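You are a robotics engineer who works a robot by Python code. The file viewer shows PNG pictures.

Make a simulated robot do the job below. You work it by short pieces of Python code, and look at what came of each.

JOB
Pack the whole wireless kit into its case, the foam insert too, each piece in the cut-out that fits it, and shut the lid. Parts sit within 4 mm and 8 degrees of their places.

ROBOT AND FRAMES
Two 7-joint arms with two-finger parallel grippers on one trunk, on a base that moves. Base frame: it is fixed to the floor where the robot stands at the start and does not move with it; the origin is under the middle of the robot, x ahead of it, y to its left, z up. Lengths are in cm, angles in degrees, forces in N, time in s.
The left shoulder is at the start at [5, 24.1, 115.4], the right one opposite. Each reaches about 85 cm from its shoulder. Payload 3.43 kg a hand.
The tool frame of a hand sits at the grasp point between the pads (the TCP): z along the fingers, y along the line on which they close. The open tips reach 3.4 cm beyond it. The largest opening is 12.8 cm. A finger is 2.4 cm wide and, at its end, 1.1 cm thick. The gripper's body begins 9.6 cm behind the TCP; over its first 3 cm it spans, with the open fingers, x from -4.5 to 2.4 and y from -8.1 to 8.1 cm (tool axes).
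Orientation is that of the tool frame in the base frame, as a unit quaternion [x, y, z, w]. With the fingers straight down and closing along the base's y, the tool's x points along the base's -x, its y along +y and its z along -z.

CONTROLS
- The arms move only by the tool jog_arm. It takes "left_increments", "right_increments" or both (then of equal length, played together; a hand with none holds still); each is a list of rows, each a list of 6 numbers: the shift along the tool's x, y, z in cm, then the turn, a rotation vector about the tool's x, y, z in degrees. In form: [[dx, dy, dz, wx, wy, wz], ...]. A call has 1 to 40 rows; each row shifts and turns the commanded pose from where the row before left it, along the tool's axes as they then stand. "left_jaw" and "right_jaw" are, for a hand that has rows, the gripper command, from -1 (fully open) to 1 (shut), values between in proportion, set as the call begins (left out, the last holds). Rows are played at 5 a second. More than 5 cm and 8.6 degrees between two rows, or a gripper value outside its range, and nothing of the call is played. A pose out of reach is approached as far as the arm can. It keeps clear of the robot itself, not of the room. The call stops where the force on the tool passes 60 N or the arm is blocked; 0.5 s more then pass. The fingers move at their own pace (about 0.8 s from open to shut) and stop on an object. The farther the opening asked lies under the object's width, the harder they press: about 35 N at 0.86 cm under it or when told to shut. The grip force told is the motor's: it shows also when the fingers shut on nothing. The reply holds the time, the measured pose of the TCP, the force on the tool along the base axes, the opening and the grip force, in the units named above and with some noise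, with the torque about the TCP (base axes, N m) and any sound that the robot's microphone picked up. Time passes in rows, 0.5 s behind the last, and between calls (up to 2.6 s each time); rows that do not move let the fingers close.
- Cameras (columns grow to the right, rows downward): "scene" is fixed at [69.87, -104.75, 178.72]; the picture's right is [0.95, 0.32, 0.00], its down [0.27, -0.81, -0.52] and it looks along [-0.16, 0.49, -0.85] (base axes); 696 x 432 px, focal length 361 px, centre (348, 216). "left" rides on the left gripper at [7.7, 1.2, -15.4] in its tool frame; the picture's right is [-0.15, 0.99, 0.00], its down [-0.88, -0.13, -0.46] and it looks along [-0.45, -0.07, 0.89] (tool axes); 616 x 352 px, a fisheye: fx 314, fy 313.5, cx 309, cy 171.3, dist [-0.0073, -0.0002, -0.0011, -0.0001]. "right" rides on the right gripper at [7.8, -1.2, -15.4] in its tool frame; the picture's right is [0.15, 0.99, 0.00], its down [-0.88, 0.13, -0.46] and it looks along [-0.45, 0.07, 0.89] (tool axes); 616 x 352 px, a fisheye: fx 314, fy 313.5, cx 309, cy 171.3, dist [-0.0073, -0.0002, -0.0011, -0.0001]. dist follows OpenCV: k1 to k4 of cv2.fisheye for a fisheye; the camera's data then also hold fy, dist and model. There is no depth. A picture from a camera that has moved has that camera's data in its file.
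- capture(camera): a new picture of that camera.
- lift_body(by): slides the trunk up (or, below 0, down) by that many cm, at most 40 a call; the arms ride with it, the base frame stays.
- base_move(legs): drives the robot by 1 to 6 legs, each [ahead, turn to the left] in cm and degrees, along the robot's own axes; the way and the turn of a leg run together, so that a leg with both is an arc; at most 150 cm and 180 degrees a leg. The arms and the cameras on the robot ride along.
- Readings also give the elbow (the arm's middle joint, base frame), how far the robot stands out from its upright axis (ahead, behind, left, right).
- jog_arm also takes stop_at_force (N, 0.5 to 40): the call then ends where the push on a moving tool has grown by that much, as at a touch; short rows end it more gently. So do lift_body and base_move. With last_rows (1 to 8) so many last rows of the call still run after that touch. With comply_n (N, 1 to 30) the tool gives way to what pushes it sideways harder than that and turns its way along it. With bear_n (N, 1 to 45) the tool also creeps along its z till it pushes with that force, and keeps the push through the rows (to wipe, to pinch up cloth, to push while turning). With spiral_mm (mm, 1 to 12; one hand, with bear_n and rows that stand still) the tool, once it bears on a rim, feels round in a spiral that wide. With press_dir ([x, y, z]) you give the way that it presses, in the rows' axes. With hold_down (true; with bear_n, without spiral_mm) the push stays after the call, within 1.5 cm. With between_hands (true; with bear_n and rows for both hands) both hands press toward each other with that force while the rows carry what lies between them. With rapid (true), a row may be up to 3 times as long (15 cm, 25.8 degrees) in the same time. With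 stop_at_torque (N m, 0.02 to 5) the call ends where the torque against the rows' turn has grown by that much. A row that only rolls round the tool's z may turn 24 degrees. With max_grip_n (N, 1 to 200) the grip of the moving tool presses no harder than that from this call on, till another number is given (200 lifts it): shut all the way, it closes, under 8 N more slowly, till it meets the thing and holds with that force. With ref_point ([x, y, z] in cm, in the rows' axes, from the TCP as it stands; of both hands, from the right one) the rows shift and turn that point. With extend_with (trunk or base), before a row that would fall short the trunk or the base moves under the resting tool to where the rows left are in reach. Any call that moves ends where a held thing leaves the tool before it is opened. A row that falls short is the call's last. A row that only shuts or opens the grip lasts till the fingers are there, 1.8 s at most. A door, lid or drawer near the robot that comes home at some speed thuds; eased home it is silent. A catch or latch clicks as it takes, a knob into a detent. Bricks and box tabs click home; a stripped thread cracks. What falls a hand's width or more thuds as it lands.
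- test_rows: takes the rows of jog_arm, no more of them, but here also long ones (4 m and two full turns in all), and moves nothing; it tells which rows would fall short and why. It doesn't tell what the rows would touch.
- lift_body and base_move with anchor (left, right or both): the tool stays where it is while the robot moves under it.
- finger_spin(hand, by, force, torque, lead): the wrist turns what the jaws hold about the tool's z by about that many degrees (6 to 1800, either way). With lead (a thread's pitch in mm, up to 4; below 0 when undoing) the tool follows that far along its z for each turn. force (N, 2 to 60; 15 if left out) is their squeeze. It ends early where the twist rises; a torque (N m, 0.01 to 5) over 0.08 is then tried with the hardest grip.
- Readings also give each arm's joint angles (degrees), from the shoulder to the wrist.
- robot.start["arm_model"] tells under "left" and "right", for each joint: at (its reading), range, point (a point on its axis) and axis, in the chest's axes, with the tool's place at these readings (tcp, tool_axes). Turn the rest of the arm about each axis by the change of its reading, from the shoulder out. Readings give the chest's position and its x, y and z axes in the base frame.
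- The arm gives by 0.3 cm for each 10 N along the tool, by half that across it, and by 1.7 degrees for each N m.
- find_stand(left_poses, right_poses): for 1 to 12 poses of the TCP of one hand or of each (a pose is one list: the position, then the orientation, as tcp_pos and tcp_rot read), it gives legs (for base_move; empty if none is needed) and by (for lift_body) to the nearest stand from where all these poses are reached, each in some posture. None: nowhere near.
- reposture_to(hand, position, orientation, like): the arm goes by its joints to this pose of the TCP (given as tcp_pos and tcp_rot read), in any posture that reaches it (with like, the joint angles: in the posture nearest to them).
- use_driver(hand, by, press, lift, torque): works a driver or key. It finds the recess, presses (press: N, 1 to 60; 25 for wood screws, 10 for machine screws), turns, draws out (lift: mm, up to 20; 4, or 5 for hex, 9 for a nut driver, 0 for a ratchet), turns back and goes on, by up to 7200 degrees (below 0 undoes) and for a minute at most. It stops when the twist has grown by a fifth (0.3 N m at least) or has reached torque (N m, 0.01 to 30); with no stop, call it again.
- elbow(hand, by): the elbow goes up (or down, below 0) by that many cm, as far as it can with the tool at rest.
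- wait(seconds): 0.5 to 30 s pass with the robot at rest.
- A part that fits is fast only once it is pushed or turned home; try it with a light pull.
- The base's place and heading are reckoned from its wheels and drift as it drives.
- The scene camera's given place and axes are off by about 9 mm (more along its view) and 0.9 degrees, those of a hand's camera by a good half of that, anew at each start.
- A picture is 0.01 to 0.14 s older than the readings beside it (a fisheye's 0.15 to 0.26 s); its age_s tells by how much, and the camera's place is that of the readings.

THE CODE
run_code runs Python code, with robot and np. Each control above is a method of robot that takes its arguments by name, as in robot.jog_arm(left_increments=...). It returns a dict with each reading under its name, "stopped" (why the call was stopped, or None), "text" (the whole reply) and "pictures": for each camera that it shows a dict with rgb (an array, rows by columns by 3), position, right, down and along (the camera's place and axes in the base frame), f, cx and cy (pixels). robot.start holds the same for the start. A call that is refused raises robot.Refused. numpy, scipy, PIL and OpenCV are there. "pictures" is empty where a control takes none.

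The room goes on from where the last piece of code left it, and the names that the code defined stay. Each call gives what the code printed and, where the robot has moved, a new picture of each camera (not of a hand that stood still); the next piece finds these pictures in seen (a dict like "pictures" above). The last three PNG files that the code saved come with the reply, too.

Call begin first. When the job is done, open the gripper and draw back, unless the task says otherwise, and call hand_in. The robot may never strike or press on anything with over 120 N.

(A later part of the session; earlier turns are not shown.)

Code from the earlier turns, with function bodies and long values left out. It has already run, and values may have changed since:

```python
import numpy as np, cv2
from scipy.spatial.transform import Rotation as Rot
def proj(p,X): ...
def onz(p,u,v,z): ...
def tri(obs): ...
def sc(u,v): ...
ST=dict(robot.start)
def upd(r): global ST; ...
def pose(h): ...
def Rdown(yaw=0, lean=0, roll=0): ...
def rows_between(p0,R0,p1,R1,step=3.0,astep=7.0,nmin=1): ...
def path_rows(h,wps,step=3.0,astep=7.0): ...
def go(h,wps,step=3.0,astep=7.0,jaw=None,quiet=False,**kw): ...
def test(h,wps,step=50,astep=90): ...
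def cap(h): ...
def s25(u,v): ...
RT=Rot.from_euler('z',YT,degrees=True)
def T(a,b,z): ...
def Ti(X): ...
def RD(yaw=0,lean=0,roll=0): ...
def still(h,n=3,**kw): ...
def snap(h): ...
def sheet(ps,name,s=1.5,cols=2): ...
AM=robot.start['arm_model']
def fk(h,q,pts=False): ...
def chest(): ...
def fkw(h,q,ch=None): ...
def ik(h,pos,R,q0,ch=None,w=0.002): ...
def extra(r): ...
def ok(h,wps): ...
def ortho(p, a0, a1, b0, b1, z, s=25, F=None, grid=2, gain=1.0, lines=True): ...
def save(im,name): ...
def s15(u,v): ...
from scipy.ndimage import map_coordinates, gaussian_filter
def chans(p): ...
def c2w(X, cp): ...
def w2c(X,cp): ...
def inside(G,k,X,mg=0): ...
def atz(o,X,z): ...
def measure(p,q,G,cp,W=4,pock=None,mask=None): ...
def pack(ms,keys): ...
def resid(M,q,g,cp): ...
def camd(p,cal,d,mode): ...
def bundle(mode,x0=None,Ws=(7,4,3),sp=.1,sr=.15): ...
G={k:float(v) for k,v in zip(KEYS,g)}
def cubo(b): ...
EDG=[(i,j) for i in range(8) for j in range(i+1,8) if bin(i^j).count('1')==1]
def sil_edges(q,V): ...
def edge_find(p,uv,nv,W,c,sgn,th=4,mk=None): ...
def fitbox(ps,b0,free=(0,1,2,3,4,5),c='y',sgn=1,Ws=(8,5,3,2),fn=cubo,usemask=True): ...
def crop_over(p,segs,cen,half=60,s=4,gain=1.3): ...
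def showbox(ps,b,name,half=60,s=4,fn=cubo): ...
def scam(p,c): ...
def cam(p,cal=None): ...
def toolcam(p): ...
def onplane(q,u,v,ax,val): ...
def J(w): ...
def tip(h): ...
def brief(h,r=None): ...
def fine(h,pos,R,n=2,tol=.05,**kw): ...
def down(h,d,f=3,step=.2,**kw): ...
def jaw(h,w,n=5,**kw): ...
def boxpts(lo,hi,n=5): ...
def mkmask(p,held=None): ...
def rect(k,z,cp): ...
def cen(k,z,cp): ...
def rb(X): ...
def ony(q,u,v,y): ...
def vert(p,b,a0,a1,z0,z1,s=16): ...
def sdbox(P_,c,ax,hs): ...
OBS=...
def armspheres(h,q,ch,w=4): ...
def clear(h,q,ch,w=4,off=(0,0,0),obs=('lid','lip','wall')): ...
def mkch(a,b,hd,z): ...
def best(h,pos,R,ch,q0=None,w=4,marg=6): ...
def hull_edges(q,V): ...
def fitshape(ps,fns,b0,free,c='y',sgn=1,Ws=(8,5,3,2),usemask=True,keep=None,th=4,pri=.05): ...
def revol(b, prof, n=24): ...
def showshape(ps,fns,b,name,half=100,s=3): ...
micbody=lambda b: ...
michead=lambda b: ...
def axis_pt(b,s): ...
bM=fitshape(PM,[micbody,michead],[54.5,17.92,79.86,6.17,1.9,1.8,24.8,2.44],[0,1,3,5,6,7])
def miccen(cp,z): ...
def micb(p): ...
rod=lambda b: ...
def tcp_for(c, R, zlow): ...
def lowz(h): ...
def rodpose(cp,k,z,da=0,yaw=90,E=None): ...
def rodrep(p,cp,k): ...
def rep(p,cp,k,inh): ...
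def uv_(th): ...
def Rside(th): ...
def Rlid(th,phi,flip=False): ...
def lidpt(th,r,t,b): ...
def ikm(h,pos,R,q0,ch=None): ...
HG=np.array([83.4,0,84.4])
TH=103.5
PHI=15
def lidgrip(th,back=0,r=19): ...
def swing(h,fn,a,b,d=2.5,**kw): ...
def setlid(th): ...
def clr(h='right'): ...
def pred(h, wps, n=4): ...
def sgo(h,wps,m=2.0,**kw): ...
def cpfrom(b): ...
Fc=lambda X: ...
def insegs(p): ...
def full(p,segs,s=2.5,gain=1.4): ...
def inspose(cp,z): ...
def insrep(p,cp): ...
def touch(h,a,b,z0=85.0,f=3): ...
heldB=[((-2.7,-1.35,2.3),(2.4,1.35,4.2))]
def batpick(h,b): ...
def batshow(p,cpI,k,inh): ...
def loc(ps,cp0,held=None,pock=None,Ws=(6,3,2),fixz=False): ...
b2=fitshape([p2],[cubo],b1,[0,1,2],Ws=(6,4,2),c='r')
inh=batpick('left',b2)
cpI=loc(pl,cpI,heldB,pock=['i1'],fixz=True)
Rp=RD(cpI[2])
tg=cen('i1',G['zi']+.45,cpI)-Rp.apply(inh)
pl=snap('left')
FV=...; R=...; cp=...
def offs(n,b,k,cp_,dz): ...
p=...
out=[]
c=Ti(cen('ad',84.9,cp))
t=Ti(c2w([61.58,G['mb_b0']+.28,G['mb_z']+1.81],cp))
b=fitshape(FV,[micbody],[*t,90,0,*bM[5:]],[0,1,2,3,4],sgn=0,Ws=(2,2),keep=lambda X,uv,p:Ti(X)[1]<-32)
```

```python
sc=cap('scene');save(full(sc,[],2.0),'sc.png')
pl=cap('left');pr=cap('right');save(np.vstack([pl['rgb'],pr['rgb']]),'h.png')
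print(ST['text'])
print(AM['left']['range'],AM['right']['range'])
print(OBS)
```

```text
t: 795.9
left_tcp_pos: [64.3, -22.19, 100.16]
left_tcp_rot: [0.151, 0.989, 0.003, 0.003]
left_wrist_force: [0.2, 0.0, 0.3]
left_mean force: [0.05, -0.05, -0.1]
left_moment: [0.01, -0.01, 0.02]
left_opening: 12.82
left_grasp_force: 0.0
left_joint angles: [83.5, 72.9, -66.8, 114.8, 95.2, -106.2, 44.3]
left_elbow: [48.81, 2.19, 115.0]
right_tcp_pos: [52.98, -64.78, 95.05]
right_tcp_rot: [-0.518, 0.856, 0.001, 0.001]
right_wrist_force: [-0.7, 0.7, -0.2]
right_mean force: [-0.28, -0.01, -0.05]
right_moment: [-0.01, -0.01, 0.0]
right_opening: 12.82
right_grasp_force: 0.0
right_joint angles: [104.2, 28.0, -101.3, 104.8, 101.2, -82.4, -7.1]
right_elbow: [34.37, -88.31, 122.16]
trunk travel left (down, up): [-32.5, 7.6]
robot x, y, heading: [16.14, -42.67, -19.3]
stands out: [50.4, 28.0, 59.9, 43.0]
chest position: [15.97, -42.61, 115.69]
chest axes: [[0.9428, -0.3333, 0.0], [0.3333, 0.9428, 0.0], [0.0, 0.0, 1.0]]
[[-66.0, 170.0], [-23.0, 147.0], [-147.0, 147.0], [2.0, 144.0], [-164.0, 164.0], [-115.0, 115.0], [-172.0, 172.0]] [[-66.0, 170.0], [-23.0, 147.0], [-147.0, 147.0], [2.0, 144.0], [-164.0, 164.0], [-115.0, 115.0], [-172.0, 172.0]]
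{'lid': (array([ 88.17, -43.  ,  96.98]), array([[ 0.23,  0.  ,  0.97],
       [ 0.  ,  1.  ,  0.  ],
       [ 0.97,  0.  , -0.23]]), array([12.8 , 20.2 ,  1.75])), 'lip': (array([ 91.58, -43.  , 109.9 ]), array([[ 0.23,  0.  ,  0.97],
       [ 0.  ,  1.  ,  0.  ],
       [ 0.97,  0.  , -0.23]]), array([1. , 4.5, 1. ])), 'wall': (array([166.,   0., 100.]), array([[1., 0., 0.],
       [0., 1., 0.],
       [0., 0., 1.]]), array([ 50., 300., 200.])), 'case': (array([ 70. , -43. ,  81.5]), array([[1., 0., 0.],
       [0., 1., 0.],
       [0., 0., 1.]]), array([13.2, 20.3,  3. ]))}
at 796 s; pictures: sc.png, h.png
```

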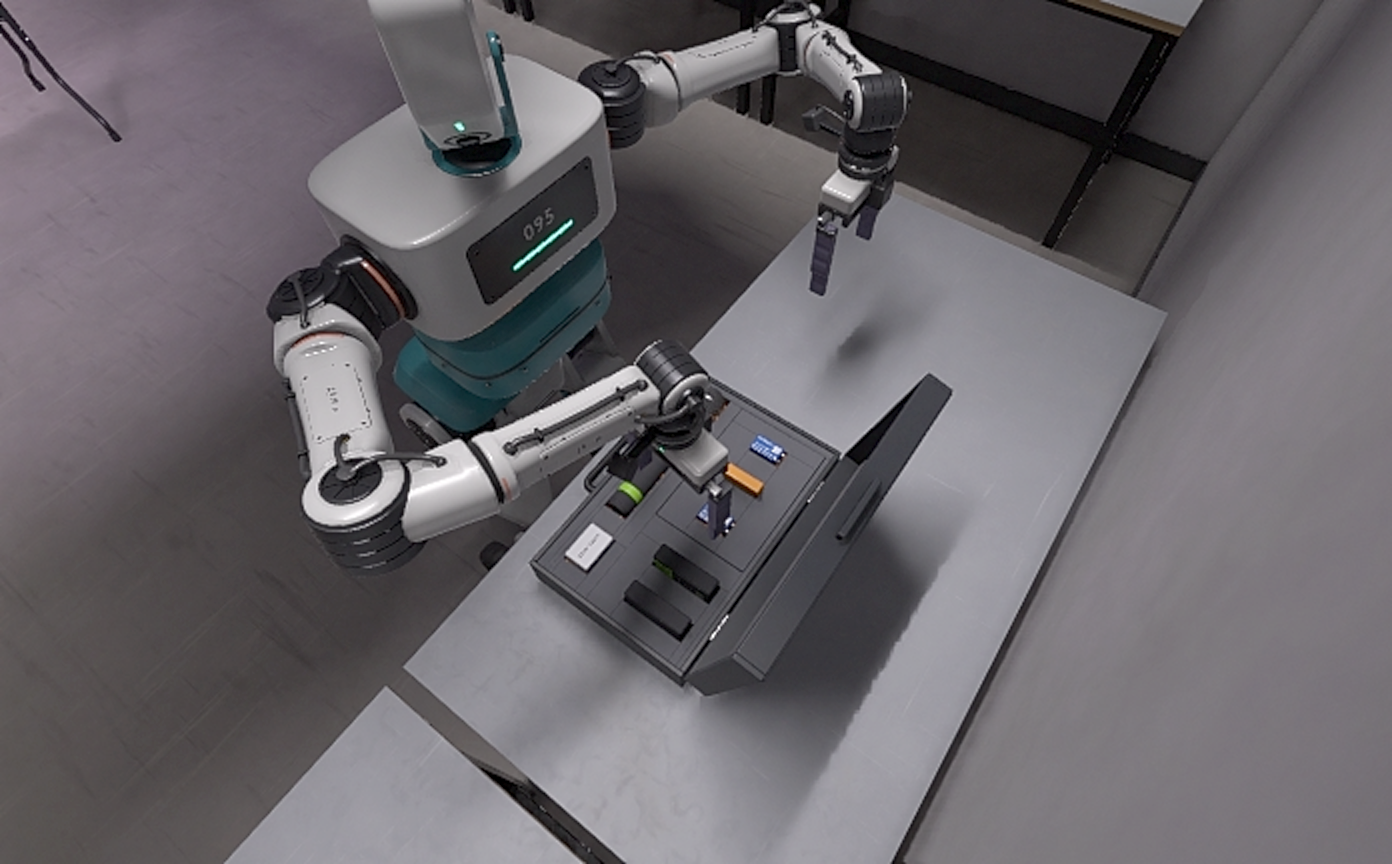

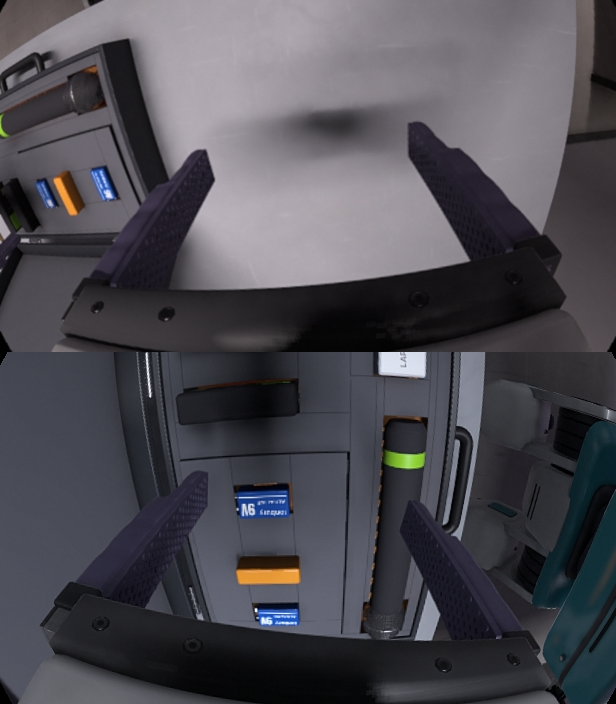

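```python
print(PHI,TH,HG)
c0,A0=chest();print(Ti(c0))
def chat(e1,dz=0,e2=None):
    c=Ti(c0).copy();c[0]=e1;c[2]+=dz
    if e2 is not None:c[1]=e2
    return RT.apply(c),A0
q=np.array([109,79,-123,81,-4,65,-84.])
for th in [103.5,90,75,60,50]:
    q,e=ik('left',*lidgrip(th),q,chat(37.2),w=.01);print(th,q.round(0),round(e,2))
for e1 in [32,27,22,17,12]:
    q,e=ik('left',*lidgrip(50),q,chat(e1),w=.01);print('e1',e1,q.round(0),round(e,2))
for th in [40,30,20,15]:
    q,e=ik('left',*lidgrip(th),q,chat(12),w=.01);print(th,q.round(0),round(e,2),Ti(fkw('left',q,chat(12))[2][3]).round(0))
for yaw,lean in [(0,45),(0,35),(20,45),(30,45)]:
    q=np.array(ST['right_joint angles'])
    for tp in [T(58,-43,94),T(57,-43,85)]:
        R=RD(yaw,lean);q,e=ikm('right',tp-R.apply([0,0,3.4]),R,q,chat(12));P_=fkw('right',q,chat(12))[2];print(yaw,lean,q.round(0),round(e,2),'elbow',Ti(P_[3]).round(0),'wrist',Ti(P_[5]).round(0))
```

```text
15 103.5 [83.4  0.  84.4]
[ 28.04 -35.84 115.69]
103.5 [  99.   52. -117.   78.    2.   65.  -89.] 0.01
90 [ 102.   63. -116.   95.   -4.   55.  -98.] 0.01
75 [ 102.   74. -115.  111.   -9.   46. -110.] 0.01
60 [  98.   84. -115.  124.  -11.   38. -128.] 0.01
50 [  95.   89. -118.  130.  -10.   35. -145.] 0.01
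e1 32 [  94.   80. -116.  120.   -4.   37. -147.] 0.01
e1 27 [  93.   73. -114.  109.   -1.   40. -148.] 0.01
e1 22 [  92.   65. -112.   98.    2.   44. -148.] 0.01
e1 17 [  91.   57. -110.   85.    4.   50. -147.] 0.01
e1 12 [  89.   48. -109.   69.    5.   57. -146.] 0.01
40 [  84.   53. -106.   78.    5.   51. -160.] 0.01 [ 39.  11. 113.]
30 [  68.   57.  -88.   82.   -3.   48. -169.] 0.03 [ 36.  12. 109.]
20 [  39.   53.  -53.   83.  -26.   50. -169.] 0.05 [ 32.  11. 101.]
15 [  27.   46.  -37.   83.  -39.   55. -169.] 0.02 [30.  9. 97.]
0 45 [ 100.   23. -104.  132.   47.  -91.  110.] 0.0 elbow [ 45. -72. 120.] wrist [ 39. -43. 113.]
0 45 [  89.   20. -115.  129.   31.  -90.  117.] 0.0 elbow [ 46. -70. 115.] wrist [ 38. -43. 104.]
0 35 [ 97.  26. -96. 126.  59. -89.  99.] 0.0 elbow [ 44. -73. 119.] wrist [ 43. -43. 116.]
0 35 [  87.   24. -106.  125.   44.  -86.  105.] 0.0 elbow [ 45. -72. 114.] wrist [ 42. -43. 107.]
20 45 [ 83.  41. -89. 137.  40. -80.  78.] 0.0 elbow [ 40. -80. 113.] wrist [ 40. -50. 113.]
20 45 [ 71.  40. -98. 134.  21. -75.  81.] 0.0 elbow [ 39. -79. 107.] wrist [ 39. -50. 104.]
30 45 [ 79.  47. -85. 136.  44. -69.  63.] 0.0 elbow [ 38. -82. 112.] wrist [ 41. -53. 113.]
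30 45 [ 66.  47. -92. 133.  25. -64.  66.] 0.0 elbow [ 36. -82. 107.] wrist [ 40. -53. 104.]
at 796 s; pictures: none, as the robot has not moved
```

```python
def lidgrip2(th,back=0,r=19):
    R=Rlid(th,PHI,True);return lidpt(th,r,1.62,-25.8)-R.apply([0,0,3.4+back]),R
q=np.array([109,79,-123,81,-4,65,96.])
for th in [103.5,90,75,60,50]:
    q,e=ik('left',*lidgrip2(th),q,chat(37.2),w=.01);print(th,q.round(0),round(e,2))
for e1 in [27,17,12]:
    q,e=ik('left',*lidgrip2(50),q,chat(e1),w=.01);print('e1',e1,q.round(0),round(e,2))
for th in [40,30,20,15]:
    q,e=ik('left',*lidgrip2(th),q,chat(12),w=.01);print(th,q.round(0),round(e,2),Ti(fkw('left',q,chat(12))[2][3]).round(0))
setlid(TH)
sgo('right',[(T(68,-48,101),RD(80)),(T(62,-79,102),RD(10))])
```

```text
103.5 [  99.   52. -117.   78.    2.   65.   91.] 0.01
90 [ 102.   63. -116.   95.   -4.   55.   82.] 0.01
75 [ 102.   74. -115.  111.   -9.   46.   70.] 0.01
60 [  98.   84. -115.  124.  -11.   38.   52.] 0.01
50 [  95.   89. -118.  130.  -10.   35.   35.] 0.01
e1 27 [  93.   73. -113.  109.   -1.   40.   33.] 0.01
e1 17 [  90.   57. -109.   85.    3.   50.   34.] 0.02
e1 12 [  89.   48. -108.   69.    5.   57.   35.] 0.01
40 [  83.   53. -105.   78.    5.   51.   20.] 0.01 [ 39.  11. 113.]
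30 [  76.   56. -101.   82.    6.   48.    4.] 0.01 [ 37.  12. 111.]
20 [ 68.  57. -96.  83.   8.  48. -12.] 0.01 [ 36.  12. 108.]
15 [ 63.  57. -94.  83.  10.  48. -20.] 0.0 [ 35.  12. 107.]
  predicted [ 7.9  8.7  9.5 10.4 12.5 16.1 22.6 25.9]
right t 799.2 T [ 62.25 -79.2  102.07] zax [ 0.  0. -1.] yaw 10.4 F [ 0.1 -0.4  0.2] open 12.82 grip 0.2 stop None
   err [ 0.18 -0.26  0.07] 0.4 deg
  clearance 25.8 at 41 elbow [ 36. -91. 118.] [119.2, 84.3, -100.8, 113.2, 99.9, -105.4, 17.6]
at 799 s; pictures: scene, right
```

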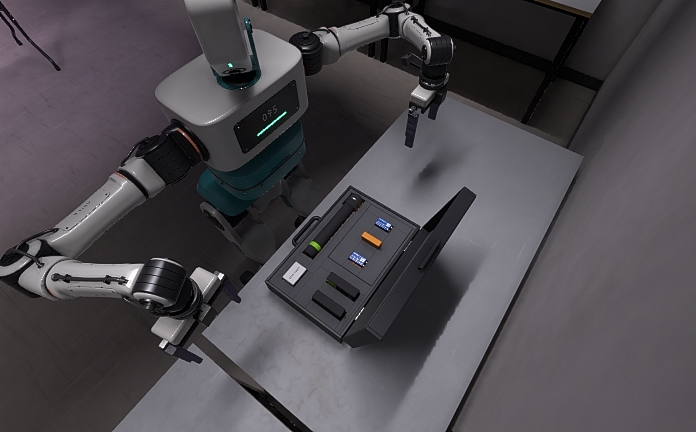

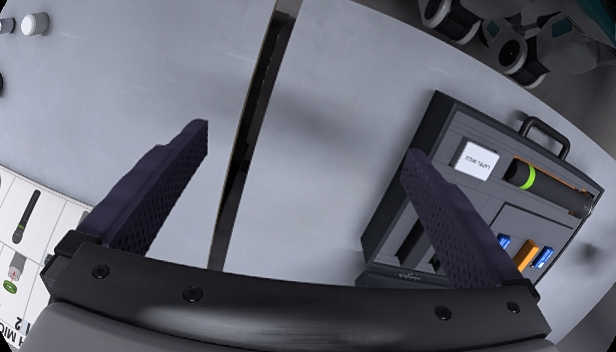

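```python
wp=[(T(70,-84,108),RD(0,15,-25))]
print(Ti(wp[0][1].apply([0,0,1])))
wp2=[(T(70,-84,108),RD(0,15,25))]
print(Ti(wp2[0][1].apply([0,0,1])))
w=wp if Ti(wp[0][1].apply([0,0,1]))[1]<0 else wp2
if ok('right',w):
    go('right',w)
    p=snap('right');save(np.ascontiguousarray(full(p,[],2.2,1.1)[::-1,::-1]),'n.png')
```

```text
[ 0.23 -0.42 -0.88]
[ 0.23  0.42 -0.88]
right t 800.8 T [ 70.05 -83.92 107.9 ] zax [ 0.24 -0.43 -0.87] yaw -7.0 F [ 0.4  0.3 -0.7] open 12.82 grip 0.1 stop None
   err [ 0.07  0.06 -0.1 ] 0.5 deg
at 802 s; pictures: scene, right, n.png
```

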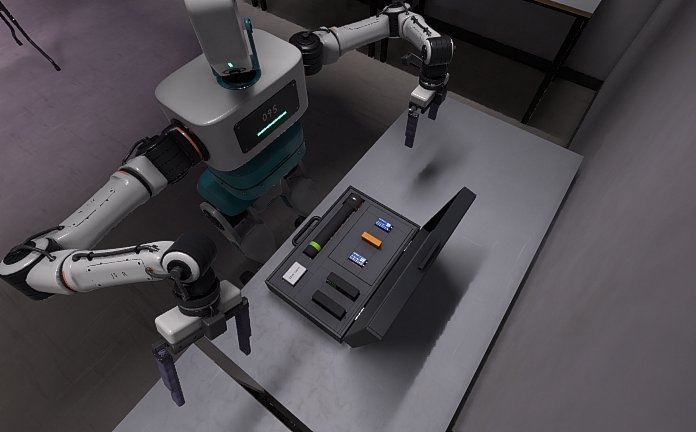

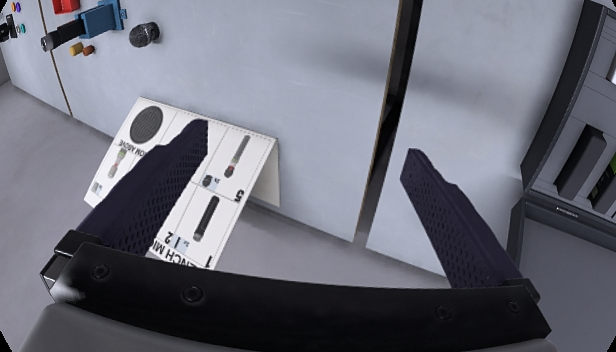

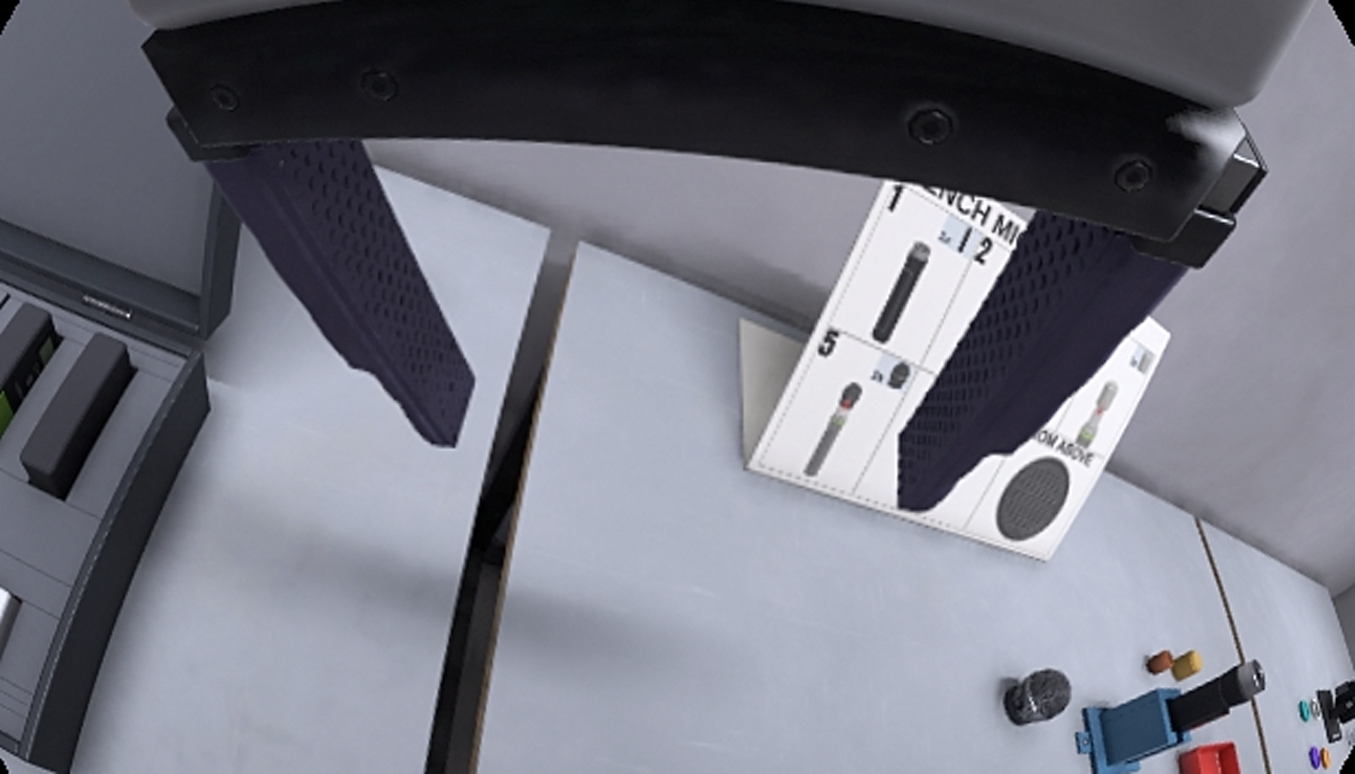

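```python
go('right',(T(60,-80,102),RD(0)))
r=upd(robot.base_move(legs=[[9.1,0]]));extra(r);print(r['stopped'],Ti(chest()[0]))
w=(T(72,8,104),RD(-30,30))
if ok('left',w): go('left',w)
print(ST['left_joint angles'])
```

```text
right t 803.3 T [ 60.09 -79.84 102.25] zax [-0.  0. -1.] yaw -0.2 F [-0.1 -1.3  0.4] open 12.82 grip 0.1 stop None
   err [0.13 0.13 0.25] 0.3 deg
None [ 37.3  -36.13 115.14]
left t 806.6 T [ 71.76   8.05 103.96] zax [ 0.44 -0.25 -0.86] yaw -30.0 F [ 0.  -0.8  0.9] open 12.82 grip 0.0 stop None
   err [-0.21  0.12 -0.04] 0.3 deg
[86.8, 115.0, -69.4, 121.5, 110.9, -75.8, -20.1]
at 807 s; pictures: scene, right, left
```

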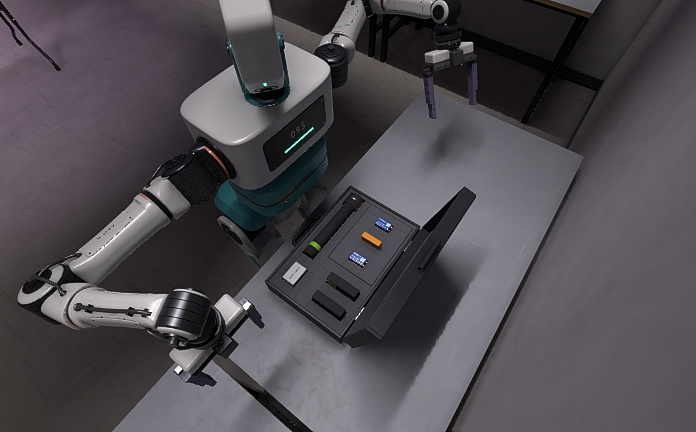

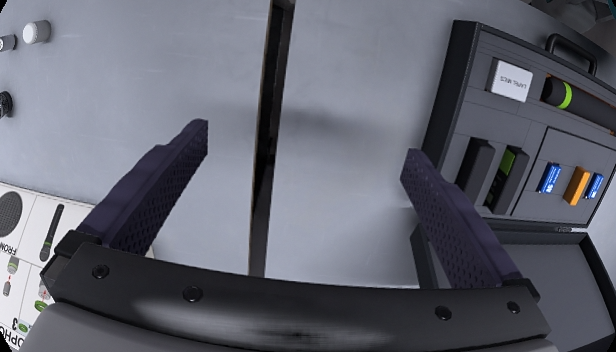

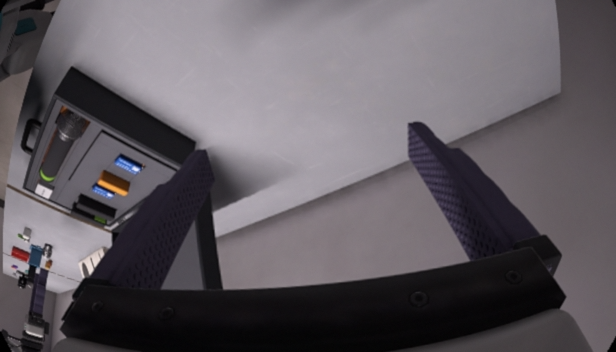

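```python
Rr_=Rot.from_euler('z',25,degrees=True)*Rlid(104,15,True)
q,e=ik('left',T(88,-2,104),Rr_,[109,79,-123,81,-4,65,96.]);print(q.round(0),e)
# path check in joint space
q0=np.array(ST['left_joint angles'])
for t in np.linspace(0,1,9):
    qq=q0*(1-t)+q*t;print(Ti(fkw('left',qq)[0]).round(0),round(clear('left',qq,chest(),12.8).min(),1),end='; ')
r=upd(robot.reposture_to(hand='left',position=T(88,-2,104).tolist(),orientation=Rr_.as_quat().tolist(),like=[float(x) for x in q]));extra(r);brief('left');print(ST['left_joint angles'])
def lidsegs(th,b0=-63.05,b1=-23.05):
    S=[]
    for b in(b0,b1):
        c=[lidpt(th,.6,0,b),lidpt(th,26.1,0,b),lidpt(th,26.1,3.3,b),lidpt(th,.6,3.3,b)]
        S+=[(c[i],c[(i+1)%4]) for i in range(4)]
    for r_,t_ in[(26.1,0),(26.1,3.3),(.6,3.3)]:S.append((lidpt(th,r_,t_,b0),lidpt(th,r_,t_,b1)))
    S+=[(lidpt(th,27.3,2,-47),lidpt(th,27.3,2,-39)),(lidpt(th,26.1,2,-47),lidpt(th,27.3,2,-47)),(lidpt(th,26.1,2,-39),lidpt(th,27.3,2,-39))]
    return S
w=lidgrip2(TH,back=8)
if ok('left',w):
    go('left',w,jaw=J(7.5))
    p=snap('left');save(full(p,lidsegs(TH),2.2),'n.png')
```

```text
[ 110.   82. -123.   82.   -6.   65.   97.] 8.605344695733881e-05
[ 72.   8. 104.] 29.2; [ 80.  13. 105.] 28.6; [ 87.  17. 108.] 26.5; [ 92.  18. 112.] 21.2; [ 95.  17. 115.] 18.0; [ 97.  12. 116.] 15.1; [ 96.   6. 115.] 13.9; [ 93.   1. 111.] 15.4; [ 88.  -2. 104.] 16.7; left t 810.6 T [ 88.11  -2.   104.25] zax [ 0.35 -0.9  -0.25] yaw -65.1 F [-0.4 -0.5  2.1] open 12.82 grip 0.0 stop None
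[92.4, 82.0, -104.1, 81.7, -8.6, 65.5, 98.2]
left t 812.4 T [ 89.86 -14.93 105.21] zax [-0.06 -0.96 -0.26] yaw -89.9 F [ 0.   0.2 -0.4] open 10.99 grip 0.3 stop None
   err [-0.27 -0.06 -0.16] 0.4 deg
at 814 s; pictures: scene, left, n.png
```

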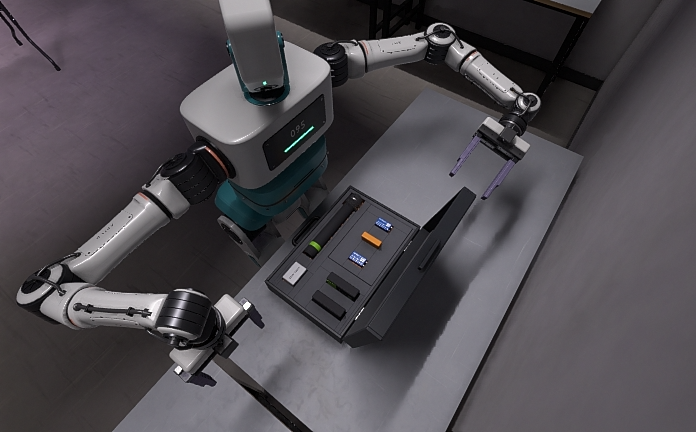

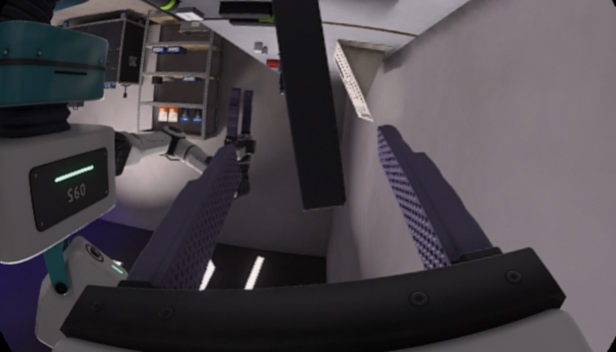

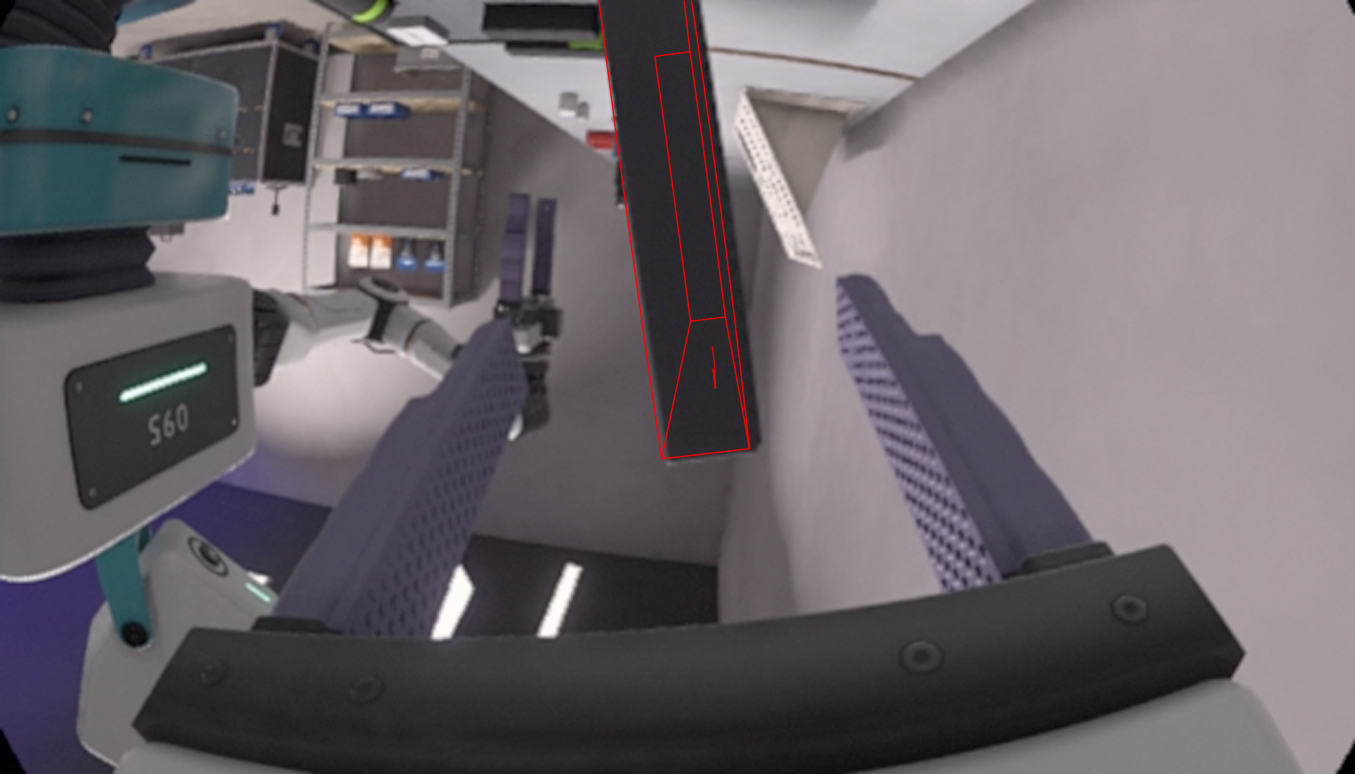

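```python
jaw('left',7,n=8)
def lidgrip2(th,back=0,r=19,t=1.8):
    R=Rlid(th,PHI,True);return lidpt(th,r,t,-25.8)-R.apply([0,0,3.4+back]),R
r=go('left',lidgrip2(TH),step=1.0,stop_at_force=5)
if not r['stopped']:
    fine('left',*lidgrip2(TH),n=1)
    jaw('left',4.2,n=12)
    upd(robot.wait(seconds=.6));print(Ti(ST['left_wrist_force']),ST['left_opening'],ST['left_grasp_force'])
p=snap('left');save(full(p,lidsegs(TH),2.2),'n.png')
```

```text
> left_mean force: [-0.04, 0.13, 0.06]
  > right_mean force: [0.1, 0.28, 0.05]
left t 816.4 T [ 89.9  -14.93 105.2 ] zax [-0.06 -0.96 -0.26] yaw -89.9 F [ 0.3 -0.7  0.5] open 6.99 grip 0.2 stop None
left t 819.9 T [ 89.87 -22.5  103.01] zax [-0.06 -0.96 -0.26] yaw -90.0 F [0.  0.9 0. ] open 6.99 grip 0.1 stop None
   err [ 0.09 -0.01 -0.3 ] 0.3 deg
left t 820.4 T [ 89.9  -22.4  103.23] zax [-0.06 -0.97 -0.24] yaw -90.1 F [-0.4 -0.2  0.2] open 6.99 grip 0.0 stop None
   err [ 0.11  0.11 -0.08] 0.44 deg
  > left_mean force: [-0.05, 0.02, 0.0]
  > right_mean force: [-0.1, -0.05, 0.06]
left t 824.8 T [ 89.9  -22.4  103.25] zax [-0.06 -0.97 -0.24] yaw -90.1 F [-0.6 -0.8 -1. ] open 4.16 grip 0.1 stop None
[0.26 0.5  0.4 ] 4.16 0.0
at 826 s; pictures: scene, left, n.png
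```

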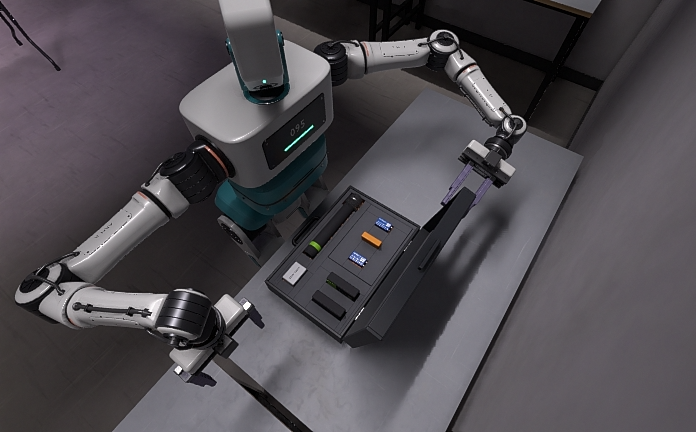

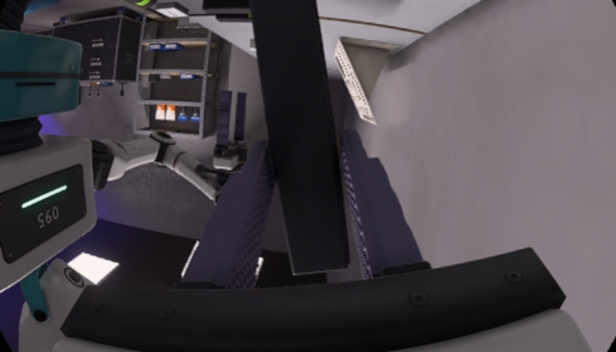

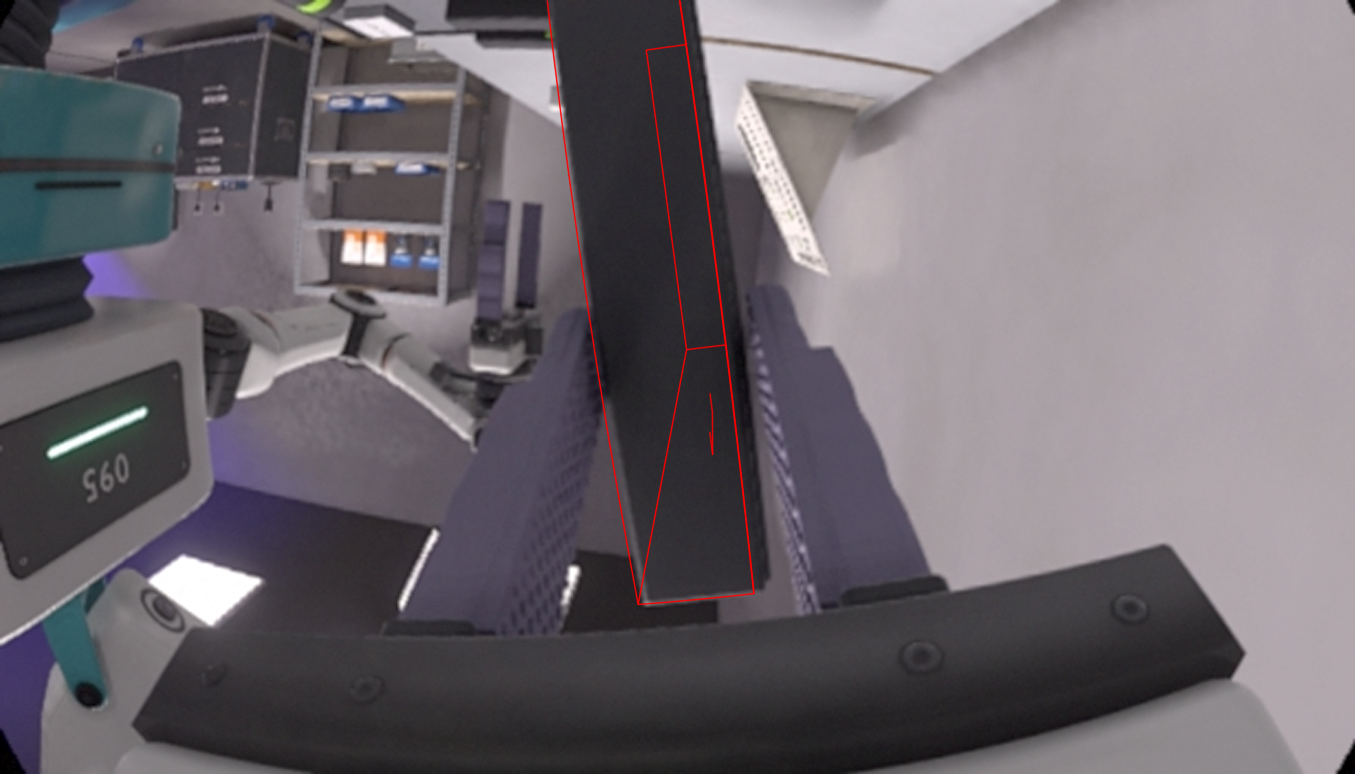

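```python
assert ok('left',[lidgrip2(t) for t in (90,75,60,50)])
r=swing('left',lidgrip2,TH,76,2,stop_at_force=10)
if not r['stopped']: r=swing('left',lidgrip2,76,50,2,stop_at_force=10)
print(ST['left_joint angles'],Ti(chest()[0]),Ti(ST['left_elbow']))
p=snap('left');save(full(p,lidsegs(50),2.2),'n.png')
```

```text
left t 830.7 T [ 80.36 -22.6  104.34] zax [ 0.06 -0.97 -0.25] yaw -90.2 F [ 0.4 -0.3  0.5] open 4.17 grip 0.3 stop None
   err [-0.01 -0.09  0.22] 0.2 deg
  mean F [-0.6 -0.1 -0.1]
left t 835.5 T [ 72.   -22.68 100.8 ] zax [ 0.17 -0.97 -0.2 ] yaw -89.6 F [-0.8 -1.2 -1.5] open 4.22 grip 0.6 stop None
   err [-0.05 -0.16  0.01] 0.3 deg
  mean F [-1.4 -1.  -2.4]
[73.5, 89.4, -96.7, 129.6, -9.9, 34.6, 34.4] [ 37.24 -36.18 115.88] [ 46.22  18.67 115.03]
at 837 s; pictures: scene, left, n.png
```

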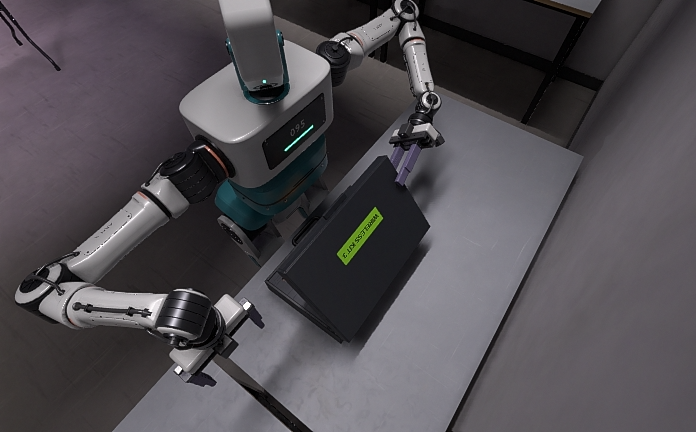

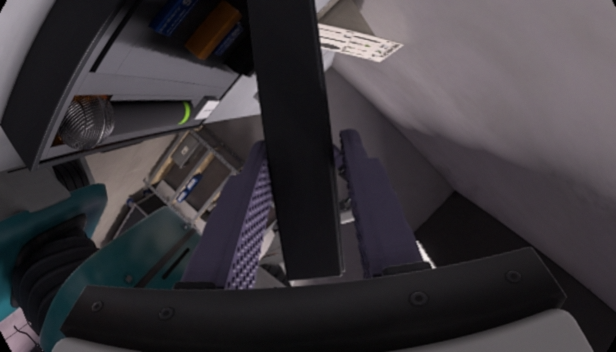

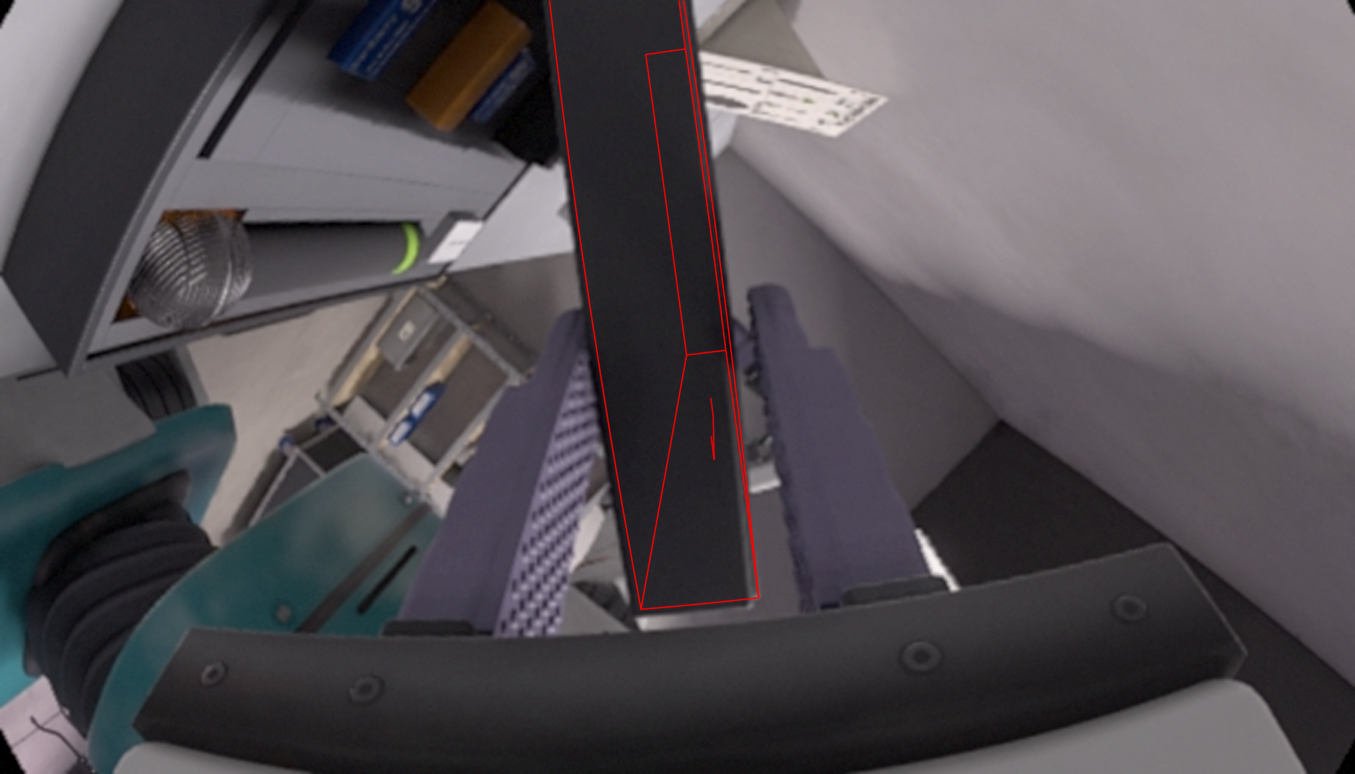

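```python
r=upd(robot.base_move(legs=[[-12,0]],anchor='left'));extra(r);print(r['stopped'],Ti(chest()[0]));brief('left');print(ST['left_joint angles'])
p=snap('left');save(full(p,lidsegs(50),2.2),'n.png')
```

```text
None [ 25.44 -35.72 115.67]
left t 839.9 T [ 72.22 -22.6  100.71] zax [ 0.17 -0.97 -0.2 ] yaw -89.8 F [-2.5  0.8 -0.8] open 4.2 grip 1.1 stop None
[81.1, 70.7, -98.0, 105.7, -7.6, 40.7, 39.3]
at 841 s; pictures: scene, right, n.png
```

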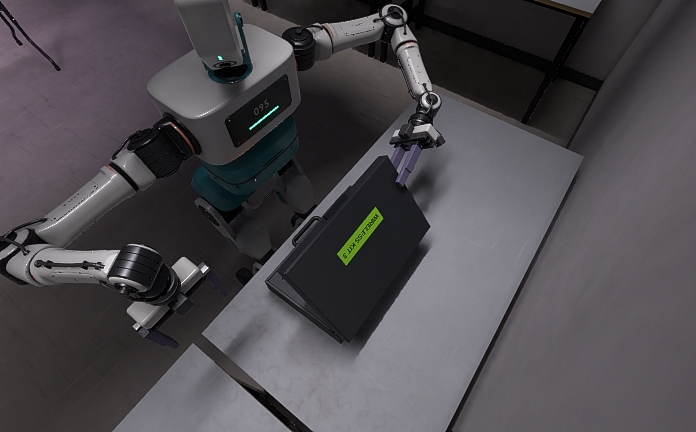

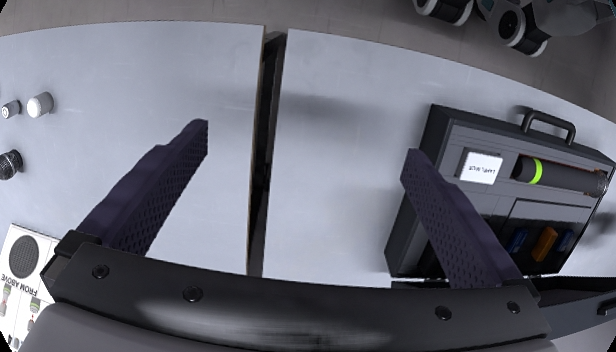

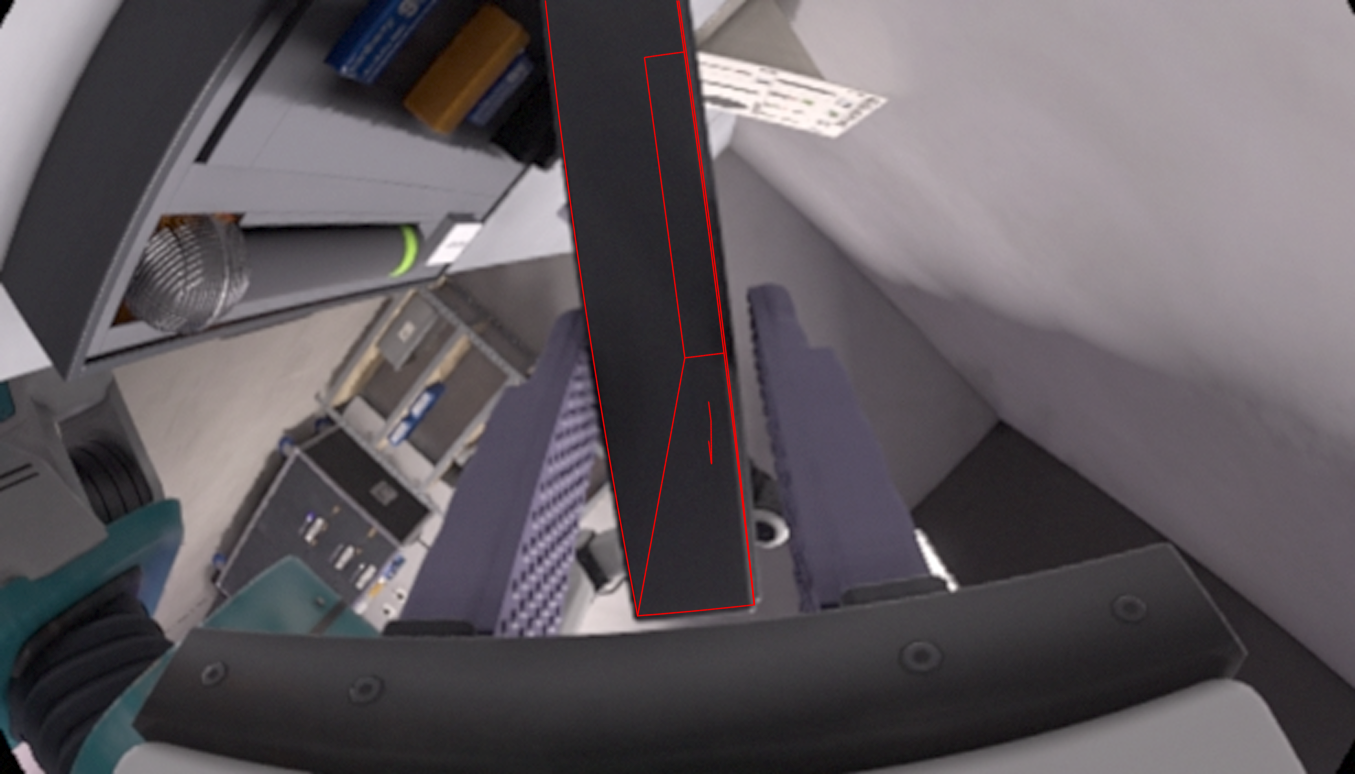

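```python
assert ok('left',[lidgrip2(t) for t in (40,30,25)])
r=swing('left',lidgrip2,50,25,2,stop_at_force=10)
if not r['stopped']:
    r=upd(robot.base_move(legs=[[-14,0]],anchor='left'));extra(r);print(r['stopped'],Ti(chest()[0]));brief('left');print(ST['left_joint angles'])
p=snap('left');save(full(p,lidsegs(25),2.2),'n.png')
print(Ti(pose('right')[0]),ST['right_joint angles'])
```

```text
left t 844.9 T [ 66.05 -22.59  94.37] zax [ 0.24 -0.96 -0.11] yaw -89.3 F [-0.9 -0.5 -2.3] open 4.18 grip 0.9 stop None
   err [-0.11 -0.05 -0.06] 0.4 deg
  mean F [-1.  -0.8 -2.5]
None [ 11.46 -35.36 115.28]
left t 848.8 T [ 66.12 -22.67  94.38] zax [ 0.23 -0.97 -0.11] yaw -89.8 F [-1.9  0.8 -3. ] open 4.21 grip 1.1 stop None
[67.9, 56.2, -91.9, 83.0, 2.0, 46.4, 0.4]
[ 43.38 -79.34 102.08] [115.0, 88.9, -94.9, 116.4, 99.8, -107.6, 27.4]
at 850 s; pictures: scene, right, left, n.png
```

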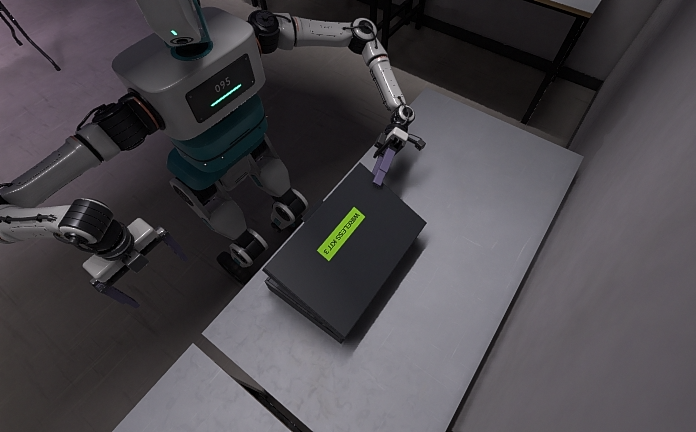

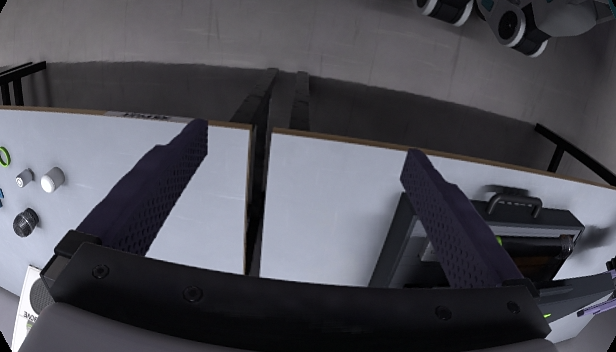

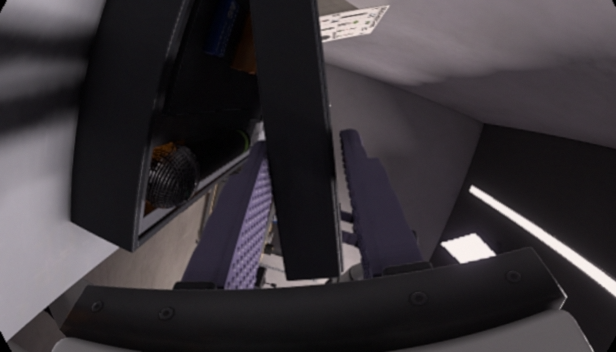

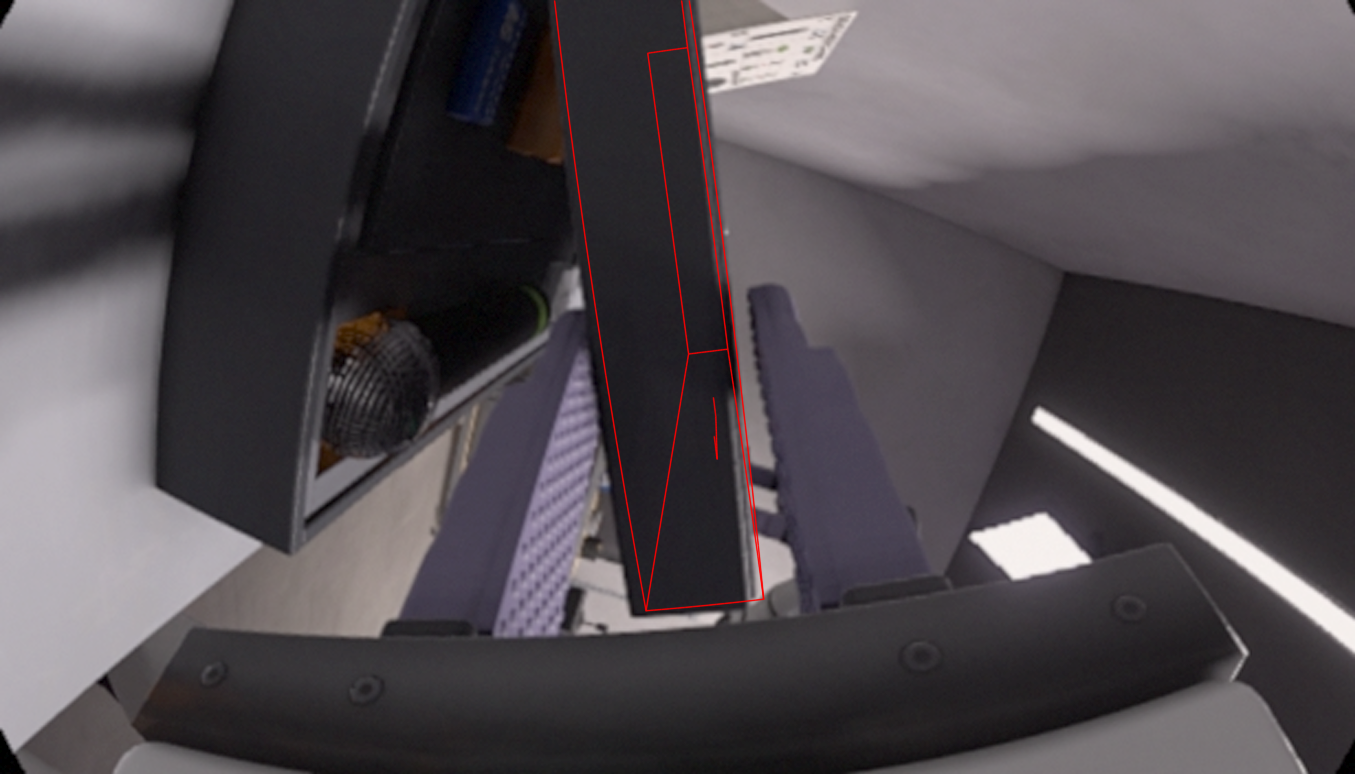

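```python
r=swing('left',lidgrip2,25,19,2,stop_at_force=8)
setlid(18.2)
print(Ti(lidpt(18.2,26.7,2,-43)))
q=np.array(ST['right_joint angles'])
for w in [(T(52,-66,98),RD(30,35)),(T(51,-55,96),RD(50,60)),(T(51,-46,96),RD(15,50))]:
    q,e=ikm('right',*w,q);print(q.round(0),round(e,2),Ti(fkw('right',q)[2][3]).round(0),Ti(fkw('right',q)[2][5]).round(0),clear('right',q,chest(),12.8,obs=('lid','lip','case')).min().round(1))
print(ok('right',[(T(50,-68,98),RD(30,35)),(T(50,-55,96),RD(50,60))]))
```

```text
left t 851.0 T [ 65.18 -22.48  92.58] zax [ 0.25 -0.96 -0.09] yaw -90.4 F [-1.7 -0.4 -3.1] open 4.21 grip 2.4 stop None
   err [-0.    0.04  0.01] 0.3 deg
  mean F [-1.8 -0.8 -3.6]
[ 58.66 -43.    94.64]
[ 108.   91. -103.  133.   86.  -59.   12.] 0.0 [ 16. -91. 115.] [ 40. -73. 117.] 8.1
[  96.   90. -115.  137.   86.  -18.  -11.] 0.0 [ 16. -91. 115.] [ 38. -71. 108.] 1.0
[  49.   35.  -62.  144.   21. -100.   63.] 2.23 [ 36. -77.  99.] [ 36. -49. 111.] 2.5
True
at 852 s; pictures: scene, left
```

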